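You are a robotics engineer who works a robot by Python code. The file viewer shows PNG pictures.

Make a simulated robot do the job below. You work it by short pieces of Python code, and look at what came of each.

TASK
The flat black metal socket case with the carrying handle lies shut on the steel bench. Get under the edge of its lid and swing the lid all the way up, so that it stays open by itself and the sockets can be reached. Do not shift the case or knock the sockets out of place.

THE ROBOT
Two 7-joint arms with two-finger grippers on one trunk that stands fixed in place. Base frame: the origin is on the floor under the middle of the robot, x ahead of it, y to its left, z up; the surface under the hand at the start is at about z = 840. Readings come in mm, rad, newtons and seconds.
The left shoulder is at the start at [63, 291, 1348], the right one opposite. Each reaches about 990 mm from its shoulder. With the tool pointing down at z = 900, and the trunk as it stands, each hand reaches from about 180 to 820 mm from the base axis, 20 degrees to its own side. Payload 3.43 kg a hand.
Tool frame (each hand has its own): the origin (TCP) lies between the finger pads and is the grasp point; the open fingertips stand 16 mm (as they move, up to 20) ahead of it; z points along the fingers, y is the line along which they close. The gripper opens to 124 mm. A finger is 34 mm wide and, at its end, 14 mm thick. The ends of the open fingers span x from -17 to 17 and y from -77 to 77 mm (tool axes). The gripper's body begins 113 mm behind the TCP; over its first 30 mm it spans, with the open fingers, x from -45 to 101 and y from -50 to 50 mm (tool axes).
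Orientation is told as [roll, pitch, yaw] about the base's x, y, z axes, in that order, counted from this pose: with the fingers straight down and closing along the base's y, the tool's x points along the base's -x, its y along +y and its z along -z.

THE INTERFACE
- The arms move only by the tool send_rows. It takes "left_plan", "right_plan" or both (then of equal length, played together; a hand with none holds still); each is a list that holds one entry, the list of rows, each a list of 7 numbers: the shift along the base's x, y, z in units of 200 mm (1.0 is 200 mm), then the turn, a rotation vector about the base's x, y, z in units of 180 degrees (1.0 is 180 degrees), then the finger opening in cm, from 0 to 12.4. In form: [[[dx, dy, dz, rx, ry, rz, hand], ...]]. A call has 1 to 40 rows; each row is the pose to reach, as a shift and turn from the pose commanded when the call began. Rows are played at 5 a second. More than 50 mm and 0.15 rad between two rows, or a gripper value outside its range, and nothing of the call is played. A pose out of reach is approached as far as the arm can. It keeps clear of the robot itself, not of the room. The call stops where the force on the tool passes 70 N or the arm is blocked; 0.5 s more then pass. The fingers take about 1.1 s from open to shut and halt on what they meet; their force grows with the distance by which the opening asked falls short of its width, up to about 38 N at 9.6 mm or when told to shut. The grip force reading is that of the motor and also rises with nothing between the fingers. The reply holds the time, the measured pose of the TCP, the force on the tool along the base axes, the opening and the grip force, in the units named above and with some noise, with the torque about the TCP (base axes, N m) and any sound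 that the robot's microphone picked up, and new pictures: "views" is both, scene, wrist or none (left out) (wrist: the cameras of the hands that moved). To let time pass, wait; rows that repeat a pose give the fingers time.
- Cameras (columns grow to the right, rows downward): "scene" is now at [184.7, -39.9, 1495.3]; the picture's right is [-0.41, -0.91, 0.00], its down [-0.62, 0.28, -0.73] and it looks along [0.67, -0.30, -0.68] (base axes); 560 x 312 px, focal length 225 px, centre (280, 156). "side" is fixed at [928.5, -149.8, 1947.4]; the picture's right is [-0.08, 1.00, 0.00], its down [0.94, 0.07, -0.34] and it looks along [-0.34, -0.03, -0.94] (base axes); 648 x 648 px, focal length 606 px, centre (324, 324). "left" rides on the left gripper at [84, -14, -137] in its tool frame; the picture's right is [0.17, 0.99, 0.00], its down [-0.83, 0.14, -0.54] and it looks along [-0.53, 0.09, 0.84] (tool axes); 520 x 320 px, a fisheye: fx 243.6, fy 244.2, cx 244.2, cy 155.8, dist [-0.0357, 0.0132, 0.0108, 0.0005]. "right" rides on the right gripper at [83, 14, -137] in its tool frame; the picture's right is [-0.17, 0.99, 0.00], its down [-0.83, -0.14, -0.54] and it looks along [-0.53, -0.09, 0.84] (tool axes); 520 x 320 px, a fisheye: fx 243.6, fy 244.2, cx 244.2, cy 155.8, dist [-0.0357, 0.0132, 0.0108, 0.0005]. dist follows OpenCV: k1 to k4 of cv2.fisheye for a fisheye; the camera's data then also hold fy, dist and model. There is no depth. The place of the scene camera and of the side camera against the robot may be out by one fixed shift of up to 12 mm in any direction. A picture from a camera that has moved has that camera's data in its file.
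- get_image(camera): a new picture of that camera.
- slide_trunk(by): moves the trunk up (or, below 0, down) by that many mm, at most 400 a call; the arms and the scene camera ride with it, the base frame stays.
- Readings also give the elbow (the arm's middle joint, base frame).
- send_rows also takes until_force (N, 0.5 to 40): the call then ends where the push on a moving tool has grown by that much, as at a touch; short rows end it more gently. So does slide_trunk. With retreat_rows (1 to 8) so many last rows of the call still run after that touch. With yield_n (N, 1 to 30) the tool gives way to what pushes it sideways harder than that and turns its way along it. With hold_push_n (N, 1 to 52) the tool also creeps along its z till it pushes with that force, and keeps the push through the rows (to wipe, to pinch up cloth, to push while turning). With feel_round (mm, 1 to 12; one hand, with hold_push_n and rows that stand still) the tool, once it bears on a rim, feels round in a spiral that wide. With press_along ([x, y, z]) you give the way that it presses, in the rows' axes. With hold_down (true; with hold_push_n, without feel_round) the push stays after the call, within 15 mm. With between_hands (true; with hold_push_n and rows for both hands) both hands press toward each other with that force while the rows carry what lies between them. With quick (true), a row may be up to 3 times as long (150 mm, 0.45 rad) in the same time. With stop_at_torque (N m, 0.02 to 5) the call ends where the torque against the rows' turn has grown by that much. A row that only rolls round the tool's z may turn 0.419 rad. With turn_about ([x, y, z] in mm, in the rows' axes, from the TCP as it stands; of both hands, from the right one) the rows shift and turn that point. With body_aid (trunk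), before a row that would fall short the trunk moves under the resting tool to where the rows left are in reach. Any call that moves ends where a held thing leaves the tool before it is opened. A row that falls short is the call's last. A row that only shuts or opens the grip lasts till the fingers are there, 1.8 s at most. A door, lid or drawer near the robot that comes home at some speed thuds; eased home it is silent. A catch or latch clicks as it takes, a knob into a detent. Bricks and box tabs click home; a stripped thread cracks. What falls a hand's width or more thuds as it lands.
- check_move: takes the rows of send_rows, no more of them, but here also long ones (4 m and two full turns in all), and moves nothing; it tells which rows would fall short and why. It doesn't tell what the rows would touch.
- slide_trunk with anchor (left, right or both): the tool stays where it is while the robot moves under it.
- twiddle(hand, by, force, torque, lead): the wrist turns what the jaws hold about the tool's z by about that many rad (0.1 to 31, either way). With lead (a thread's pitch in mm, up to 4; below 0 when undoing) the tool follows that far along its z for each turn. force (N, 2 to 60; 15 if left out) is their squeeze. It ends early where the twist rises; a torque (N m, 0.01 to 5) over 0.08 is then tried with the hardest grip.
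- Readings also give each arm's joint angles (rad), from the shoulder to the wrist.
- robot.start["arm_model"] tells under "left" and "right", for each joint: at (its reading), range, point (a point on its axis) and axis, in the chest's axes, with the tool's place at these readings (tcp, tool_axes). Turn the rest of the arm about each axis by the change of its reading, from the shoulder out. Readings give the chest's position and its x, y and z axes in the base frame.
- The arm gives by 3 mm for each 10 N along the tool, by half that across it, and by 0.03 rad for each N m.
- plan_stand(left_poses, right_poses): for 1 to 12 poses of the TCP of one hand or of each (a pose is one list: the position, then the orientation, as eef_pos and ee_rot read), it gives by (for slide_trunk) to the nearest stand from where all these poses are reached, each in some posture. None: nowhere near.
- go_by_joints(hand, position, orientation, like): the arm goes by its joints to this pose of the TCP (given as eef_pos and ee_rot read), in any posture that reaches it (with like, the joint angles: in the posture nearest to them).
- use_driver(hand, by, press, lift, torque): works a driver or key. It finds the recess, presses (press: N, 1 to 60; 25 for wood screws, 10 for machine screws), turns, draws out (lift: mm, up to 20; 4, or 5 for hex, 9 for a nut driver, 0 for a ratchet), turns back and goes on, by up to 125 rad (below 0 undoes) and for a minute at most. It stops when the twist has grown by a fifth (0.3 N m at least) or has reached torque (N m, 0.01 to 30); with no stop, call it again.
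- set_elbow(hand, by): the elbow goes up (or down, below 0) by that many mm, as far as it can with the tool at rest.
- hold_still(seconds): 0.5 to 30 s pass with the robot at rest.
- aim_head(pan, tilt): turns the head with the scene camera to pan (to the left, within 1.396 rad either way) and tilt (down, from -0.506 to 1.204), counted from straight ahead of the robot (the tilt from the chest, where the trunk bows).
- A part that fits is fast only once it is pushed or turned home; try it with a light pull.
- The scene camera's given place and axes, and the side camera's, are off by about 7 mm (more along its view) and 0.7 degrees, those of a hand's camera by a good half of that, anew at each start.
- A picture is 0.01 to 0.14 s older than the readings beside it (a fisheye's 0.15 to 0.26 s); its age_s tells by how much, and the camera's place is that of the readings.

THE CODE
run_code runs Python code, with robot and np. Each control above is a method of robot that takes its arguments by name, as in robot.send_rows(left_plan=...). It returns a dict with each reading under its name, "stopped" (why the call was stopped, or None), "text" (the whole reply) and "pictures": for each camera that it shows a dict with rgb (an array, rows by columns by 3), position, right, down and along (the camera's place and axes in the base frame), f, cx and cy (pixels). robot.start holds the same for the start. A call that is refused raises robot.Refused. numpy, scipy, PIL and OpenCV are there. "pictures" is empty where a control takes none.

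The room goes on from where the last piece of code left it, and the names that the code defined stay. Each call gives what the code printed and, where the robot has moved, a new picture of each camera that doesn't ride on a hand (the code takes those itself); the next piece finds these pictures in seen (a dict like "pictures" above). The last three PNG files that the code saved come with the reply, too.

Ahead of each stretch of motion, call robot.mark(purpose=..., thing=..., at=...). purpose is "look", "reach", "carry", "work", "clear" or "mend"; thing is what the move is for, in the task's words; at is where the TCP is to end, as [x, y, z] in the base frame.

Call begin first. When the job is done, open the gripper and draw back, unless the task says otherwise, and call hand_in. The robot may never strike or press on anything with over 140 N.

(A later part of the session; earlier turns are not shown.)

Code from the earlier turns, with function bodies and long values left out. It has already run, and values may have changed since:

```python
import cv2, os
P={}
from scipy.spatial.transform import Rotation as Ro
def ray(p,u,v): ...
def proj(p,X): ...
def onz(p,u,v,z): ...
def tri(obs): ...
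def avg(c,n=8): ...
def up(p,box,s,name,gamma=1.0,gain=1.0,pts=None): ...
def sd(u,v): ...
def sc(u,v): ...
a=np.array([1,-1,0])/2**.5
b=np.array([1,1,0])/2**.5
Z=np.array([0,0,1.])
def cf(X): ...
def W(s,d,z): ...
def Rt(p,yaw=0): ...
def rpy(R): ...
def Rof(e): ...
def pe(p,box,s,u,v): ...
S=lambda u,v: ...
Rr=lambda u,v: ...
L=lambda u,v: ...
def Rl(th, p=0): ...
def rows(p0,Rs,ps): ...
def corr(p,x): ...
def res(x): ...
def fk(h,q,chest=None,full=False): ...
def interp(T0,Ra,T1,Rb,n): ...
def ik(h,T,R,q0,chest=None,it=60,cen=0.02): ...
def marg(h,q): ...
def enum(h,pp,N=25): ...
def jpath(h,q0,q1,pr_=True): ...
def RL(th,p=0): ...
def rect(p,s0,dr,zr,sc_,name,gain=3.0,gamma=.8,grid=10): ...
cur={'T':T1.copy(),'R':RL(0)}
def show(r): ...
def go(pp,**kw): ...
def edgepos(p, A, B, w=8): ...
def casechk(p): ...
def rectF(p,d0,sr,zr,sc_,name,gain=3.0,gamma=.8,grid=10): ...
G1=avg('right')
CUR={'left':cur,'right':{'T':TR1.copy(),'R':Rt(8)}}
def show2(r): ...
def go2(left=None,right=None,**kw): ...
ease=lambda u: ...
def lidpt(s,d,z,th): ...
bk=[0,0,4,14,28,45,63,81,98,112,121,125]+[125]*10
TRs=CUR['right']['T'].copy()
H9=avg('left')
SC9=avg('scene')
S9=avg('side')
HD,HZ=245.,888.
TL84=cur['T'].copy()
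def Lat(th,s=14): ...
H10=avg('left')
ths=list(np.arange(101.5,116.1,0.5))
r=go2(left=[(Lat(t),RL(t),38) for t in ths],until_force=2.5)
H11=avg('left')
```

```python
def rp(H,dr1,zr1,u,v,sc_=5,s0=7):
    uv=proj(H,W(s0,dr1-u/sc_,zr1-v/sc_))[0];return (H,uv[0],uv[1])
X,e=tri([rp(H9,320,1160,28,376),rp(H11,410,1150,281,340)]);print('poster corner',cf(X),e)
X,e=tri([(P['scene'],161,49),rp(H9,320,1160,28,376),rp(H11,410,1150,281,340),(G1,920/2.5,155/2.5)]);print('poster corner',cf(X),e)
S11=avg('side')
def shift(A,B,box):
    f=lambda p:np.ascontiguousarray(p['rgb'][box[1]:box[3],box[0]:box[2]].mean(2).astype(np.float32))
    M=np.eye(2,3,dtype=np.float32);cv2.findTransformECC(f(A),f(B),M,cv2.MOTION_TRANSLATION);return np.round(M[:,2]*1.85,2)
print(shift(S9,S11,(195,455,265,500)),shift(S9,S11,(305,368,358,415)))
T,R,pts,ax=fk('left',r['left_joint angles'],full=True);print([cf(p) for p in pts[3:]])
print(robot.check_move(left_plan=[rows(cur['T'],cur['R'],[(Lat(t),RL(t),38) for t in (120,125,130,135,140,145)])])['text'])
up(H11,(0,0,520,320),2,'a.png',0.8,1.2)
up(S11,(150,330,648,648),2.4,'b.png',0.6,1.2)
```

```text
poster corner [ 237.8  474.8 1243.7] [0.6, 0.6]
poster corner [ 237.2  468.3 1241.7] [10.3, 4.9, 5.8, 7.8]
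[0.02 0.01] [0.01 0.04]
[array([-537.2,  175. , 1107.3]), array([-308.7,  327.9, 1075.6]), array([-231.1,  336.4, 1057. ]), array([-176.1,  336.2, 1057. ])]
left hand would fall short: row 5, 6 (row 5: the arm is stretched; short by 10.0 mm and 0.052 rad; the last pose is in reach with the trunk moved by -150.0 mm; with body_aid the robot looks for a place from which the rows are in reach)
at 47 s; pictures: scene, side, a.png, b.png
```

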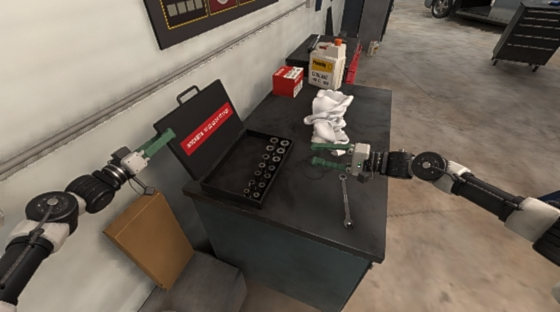

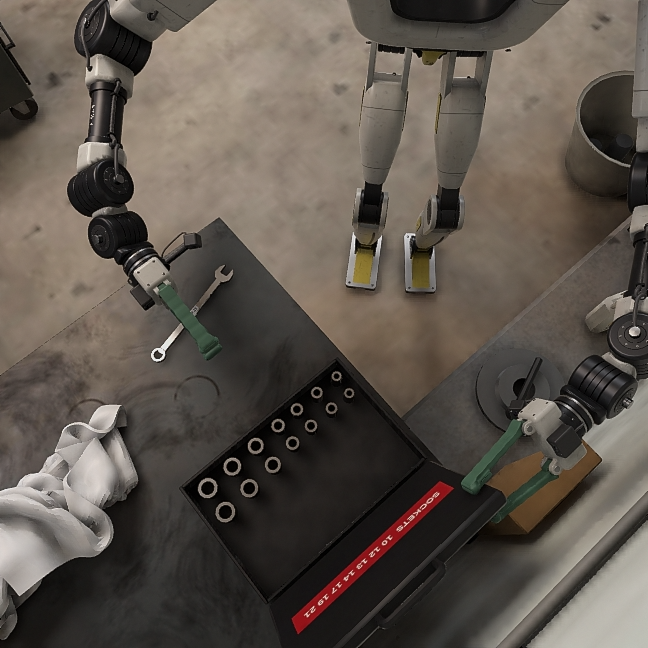

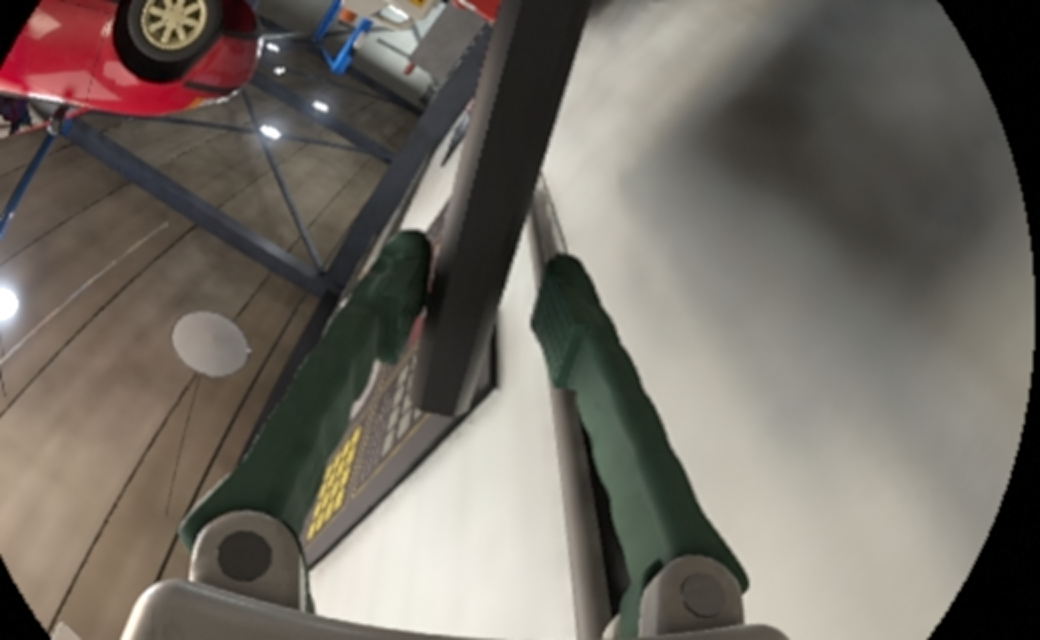

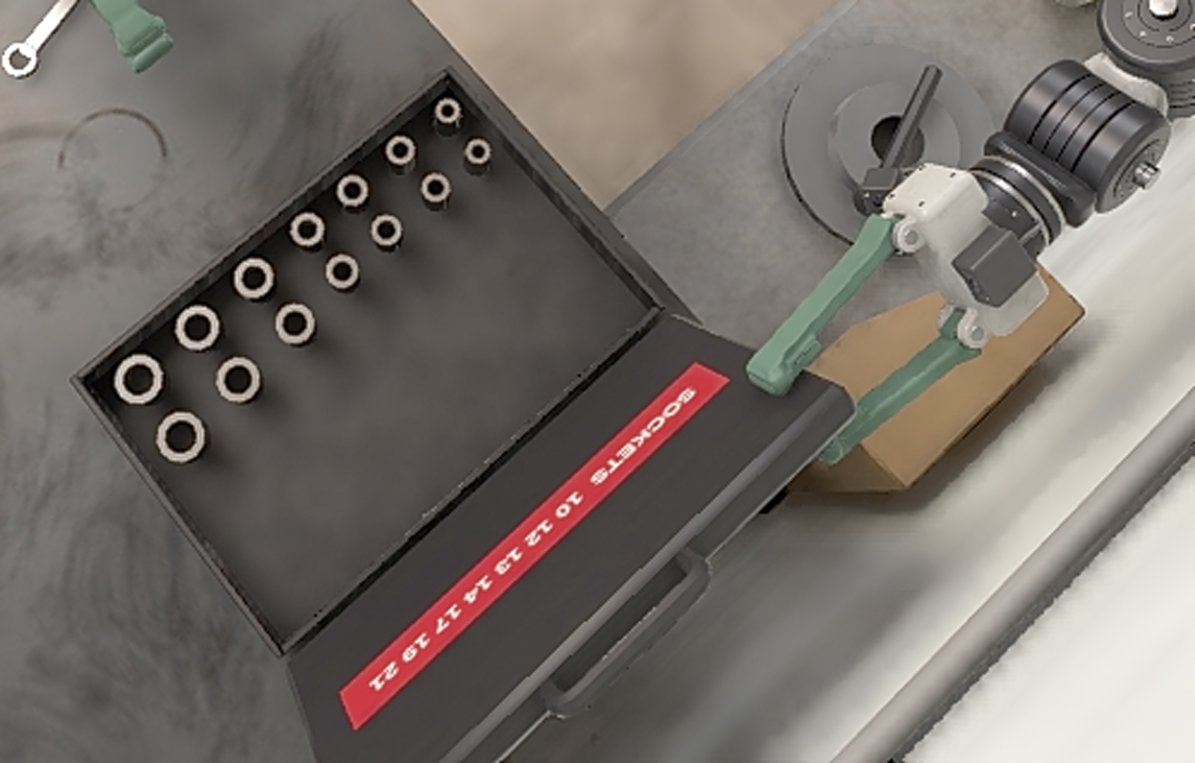

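```python
ths=list(np.arange(116.5,128.1,0.5))
robot.mark(purpose='work',thing='lid of the socket case',at=[float(x) for x in Lat(ths[-1])])
r=go2(left=[(Lat(t),RL(t),38) for t in ths],until_force=2.2)
avg('left',2);H12=avg('left');S12=avg('side')
print(shift(S9,S12,(195,455,265,500)),shift(S9,S12,(305,368,358,415)))
rect(H12,7,(240,430),(940,1140),5,'a.png')
```

```text
t 47.7 stop stopped in row 3 (left hand): the force on the tool changed by as much as was asked; the commanded pose now lies on the row's line, as far along as the tool got
  left [  14.5  336.2 1059.1] F [ 0.7 -0.4 -0.7] M [-0.01  0.04  0.01] gap 38.1 0.4 q [1.218, 0.192, -0.527, 0.852, -0.483, 0.258, 0.899]
  right [ 178.3 -129.7  995.5] F [-0.4 -0.8  1.5] M [-0.02  0.01 -0.02] gap 44.3 0.1 q [0.599, 0.913, -0.342, 1.497, -0.449, 0.461, 2.316]
[0.03 0.02] [0.02 0.04]
at 48 s; pictures: scene, side, a.png
```

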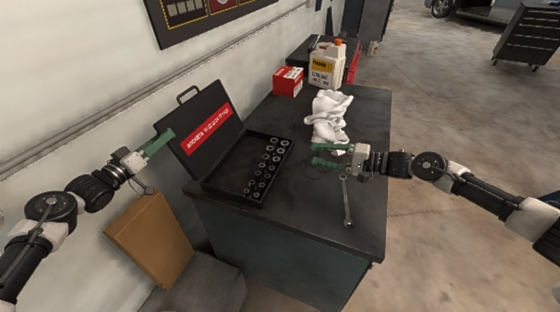

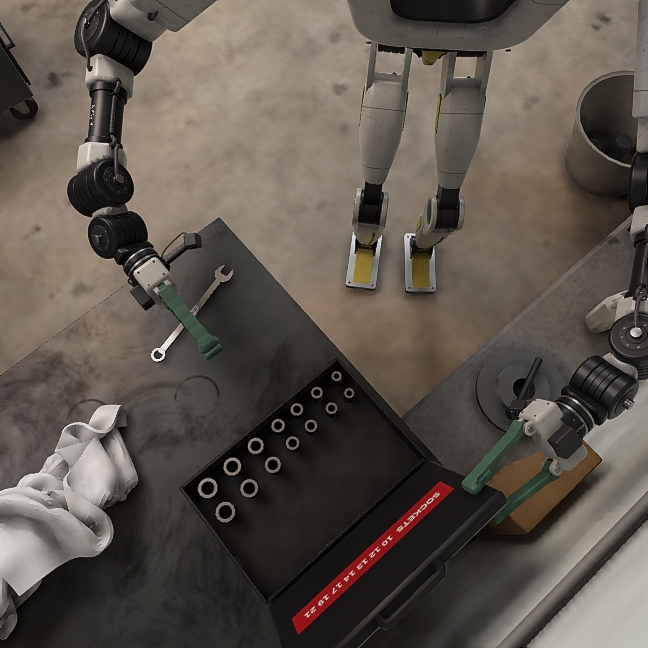

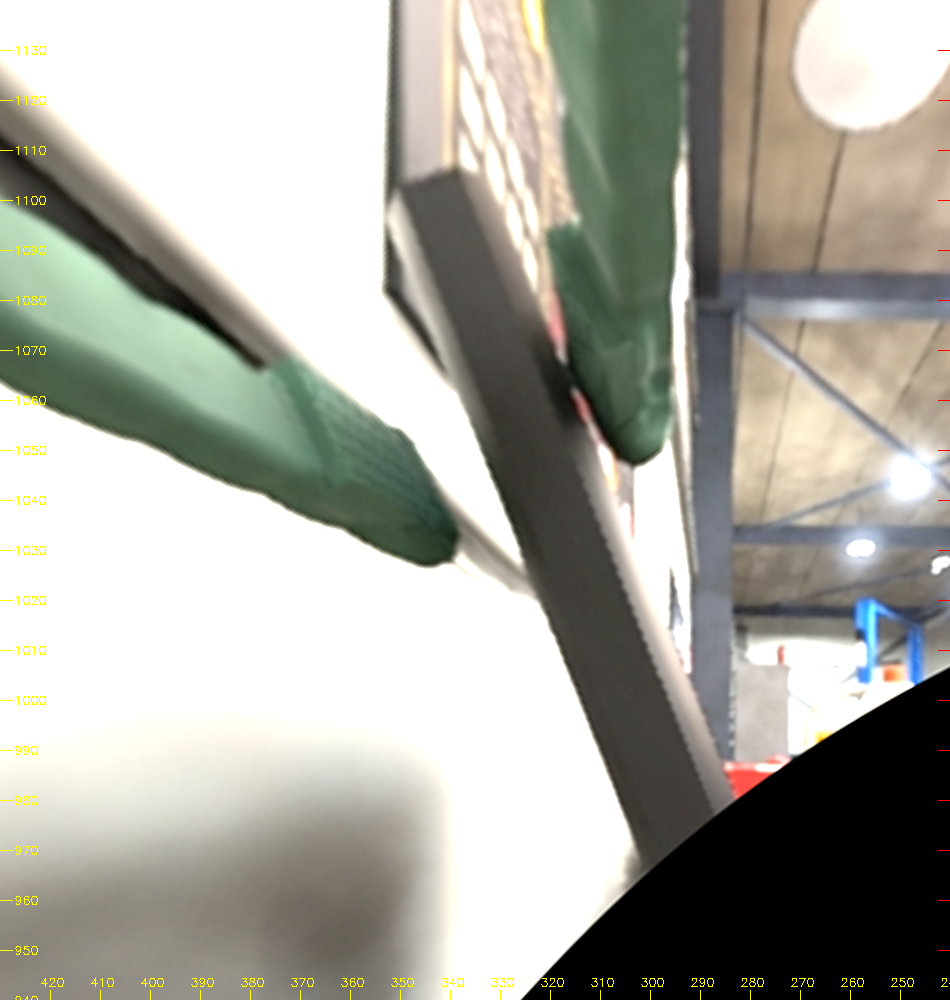

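```python
cur['T']=Lat(116.4);cur['R']=RL(116.4)
ths=[116.7,117,117.3,117.6,117.9,118.2,118.6]+list(np.arange(119,128.1,0.5))
robot.mark(purpose='work',thing='lid of the socket case',at=[float(x) for x in Lat(118)])
r=go2(left=[(Lat(t),RL(t),38) for t in ths],until_force=4)
avg('left',2);H13=avg('left');S13=avg('side')
print(shift(S9,S13,(195,455,265,500)),shift(S9,S13,(305,368,358,415)),'lid',shift(S11,S12,(320,520,410,600)),shift(S12,S13,(320,520,410,600)))
rect(H13,7,(240,430),(940,1140),5,'a.png')
```

```text
t 48.9 stop stopped in row 3 (left hand): the force on the tool changed by as much as was asked; the commanded pose now lies on the row's line, as far along as the tool got
  left [  14.4  336.1 1059.1] F [-0.4 -1.  -0.3] M [ 0.    0.   -0.05] gap 38.1 0.2 q [1.211, 0.188, -0.52, 0.857, -0.478, 0.257, 0.904]
  right [ 178.3 -129.8  995.5] F [0.4 0.5 0.3] M [-0.03  0.01 -0.03] gap 44.3 0.1 q [0.599, 0.913, -0.342, 1.497, -0.449, 0.461, 2.316]
[0.03 0.02] [0.02 0.01] lid [0.53 0.6 ] [-0.    0.01]
at 49 s; pictures: scene, side, a.png
```

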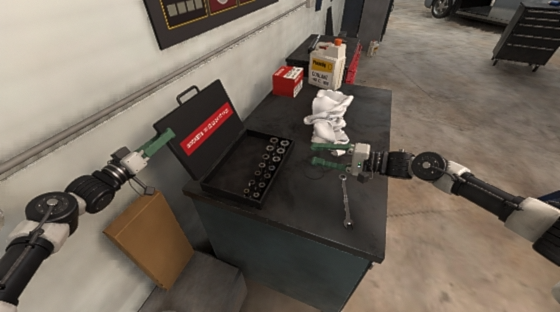

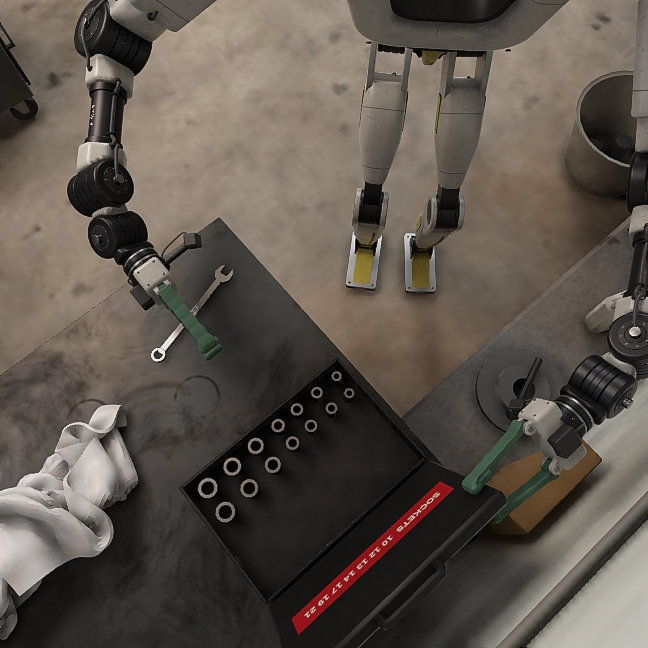

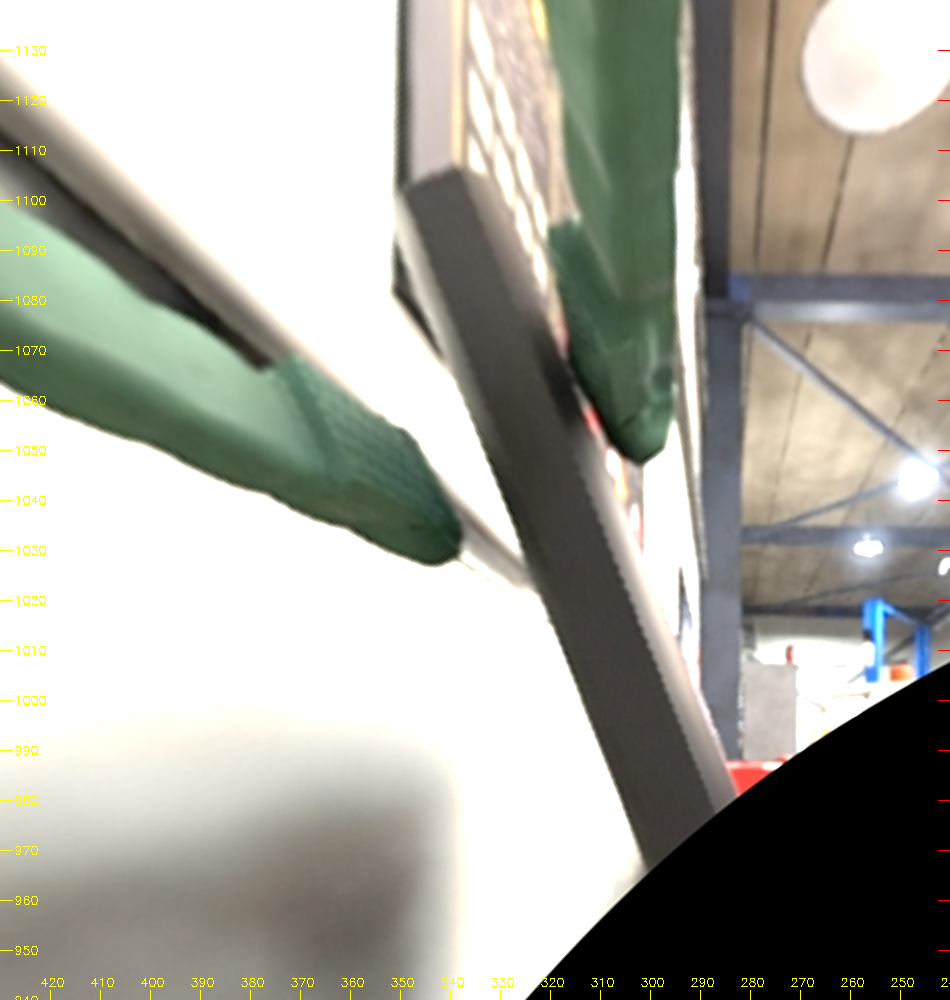

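```python
cur['T']=Lat(116.4);cur['R']=RL(116.4)
pp=[(Lat(115.2,13),RL(115.2),50),(Lat(114.4,8),RL(114.4),62)]
for s,f,g in [(-2,0,76),(-16,0,90),(-34,2,104),(-54,10,116),(-74,22,124),(-91,36,124),(-103,48,124),(-109,56,124),(-110,58,124)]:
    pp.append((Lat(114.2,s)-b*f,RL(114.2),g))
print(robot.check_move(left_plan=[rows(cur['T'],cur['R'],pp)])['text'])
robot.mark(purpose='clear',thing='lid of the socket case',at=[float(x) for x in pp[-1][0]])
r=go2(left=pp,right=[(CUR['right']['T'],Rt(8),x[2]) for x in pp])
S14=avg('side',20);S15=avg('side',5)
print('sockets',shift(S9,S15,(195,455,265,500)),shift(S9,S15,(305,368,358,415)),'lid',shift(S13,S15,(320,520,410,600)))
print('spanner',shift(P['side'],S15,(148,335,178,365)),'rag',shift(P['side'],S15,(10,420,130,560)))
SC=avg('scene')
up(SC,(130,50,370,240),5,'a.png',0.8,2.2)
up(S15,(130,300,648,648),2.2,'b.png',0.6,1.2,pts=[onz(P['side'],160+u/3.2-.5,330+v/3.2-.5,903)-21*Z for u,v in [(567,82),(60,502),(853,398),(335,873)]])
```

```text
every row is in reach
t 51.4 stop None
  left [-110.8  272.7 1062.5] F [-0.1 -0.1  0.7] M [-0.03  0.03 -0.02] gap 124.0 0.0 q [0.817, 0.394, -0.394, 1.543, -0.478, 0.026, 1.0]
  right [ 178.7 -129.9  995.4] F [-0.2  0.4  0.4] M [ 0.03 -0.03  0.01] gap 123.7 0.0 q [0.6, 0.913, -0.342, 1.496, -0.449, 0.463, 2.316]
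sockets [0.04 0.01] [0.02 0.  ] lid [-0. -0.]
spanner [-0.07  0.04] rag [-0.26  0.13]
at 51 s; pictures: scene, side, a.png, b.png
```

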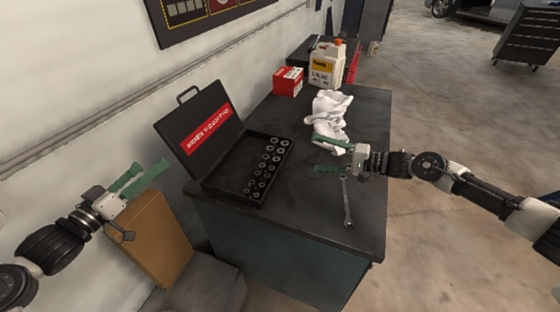

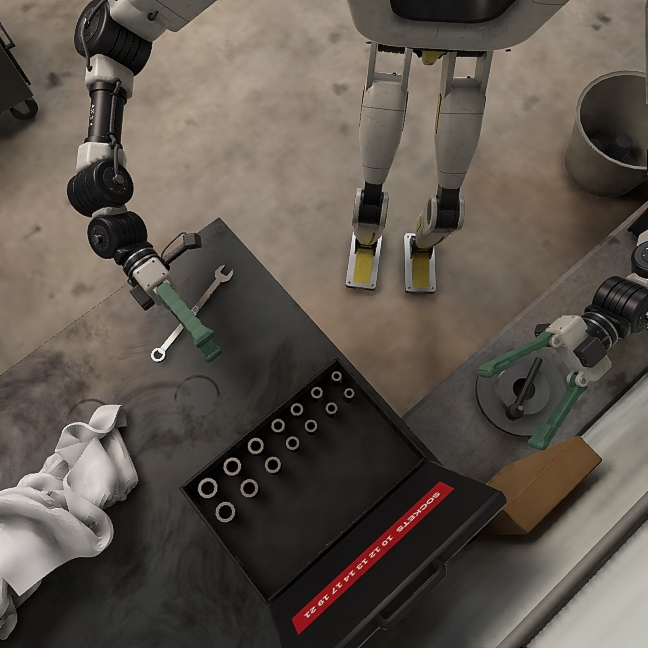

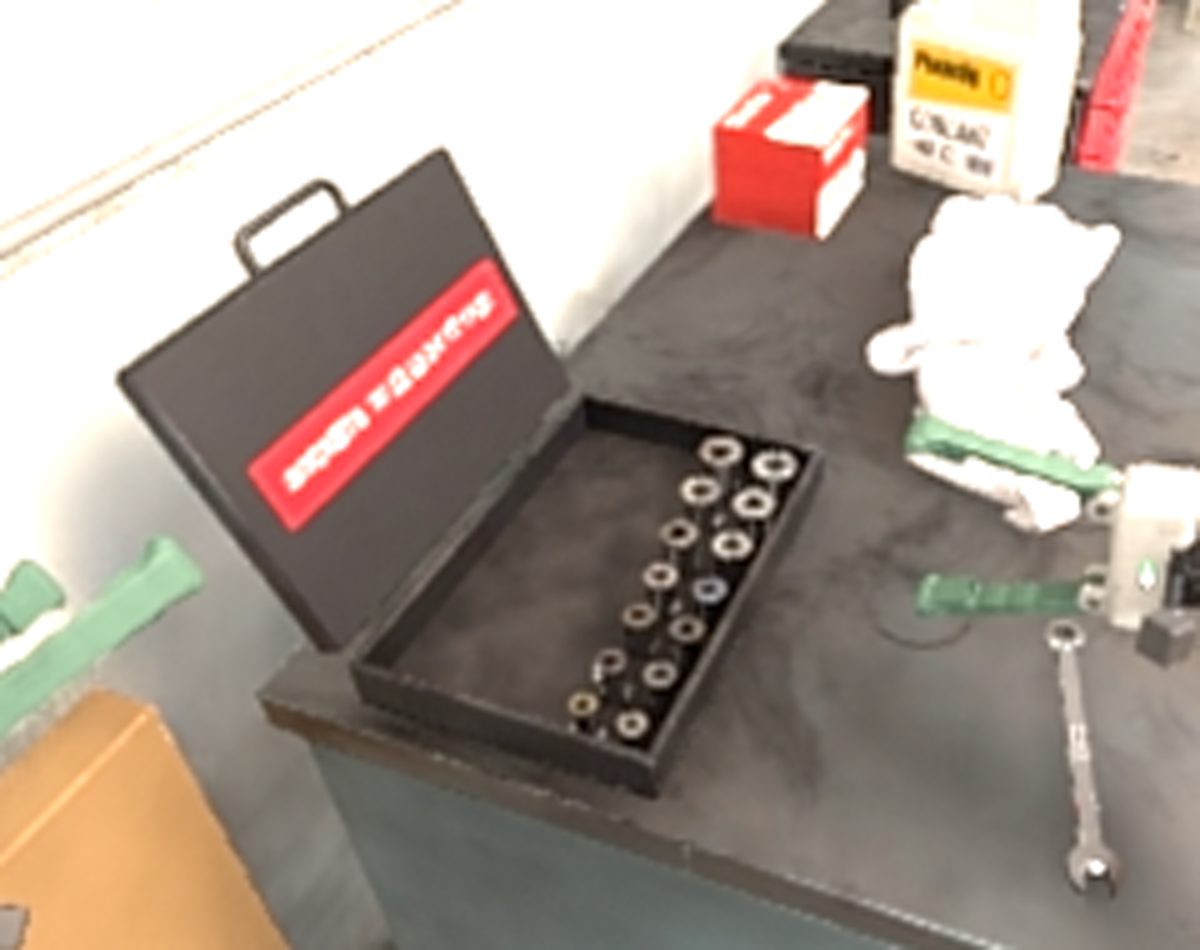

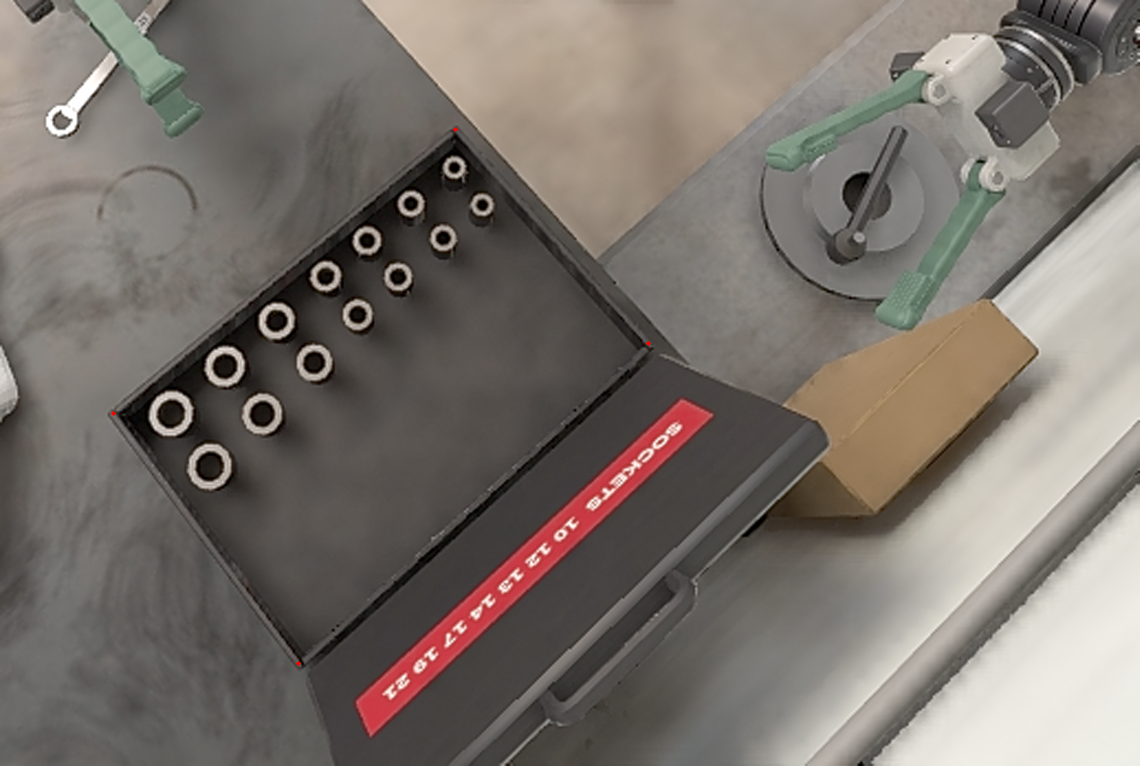

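Request:
hand_in()

```text
Handed in.
```

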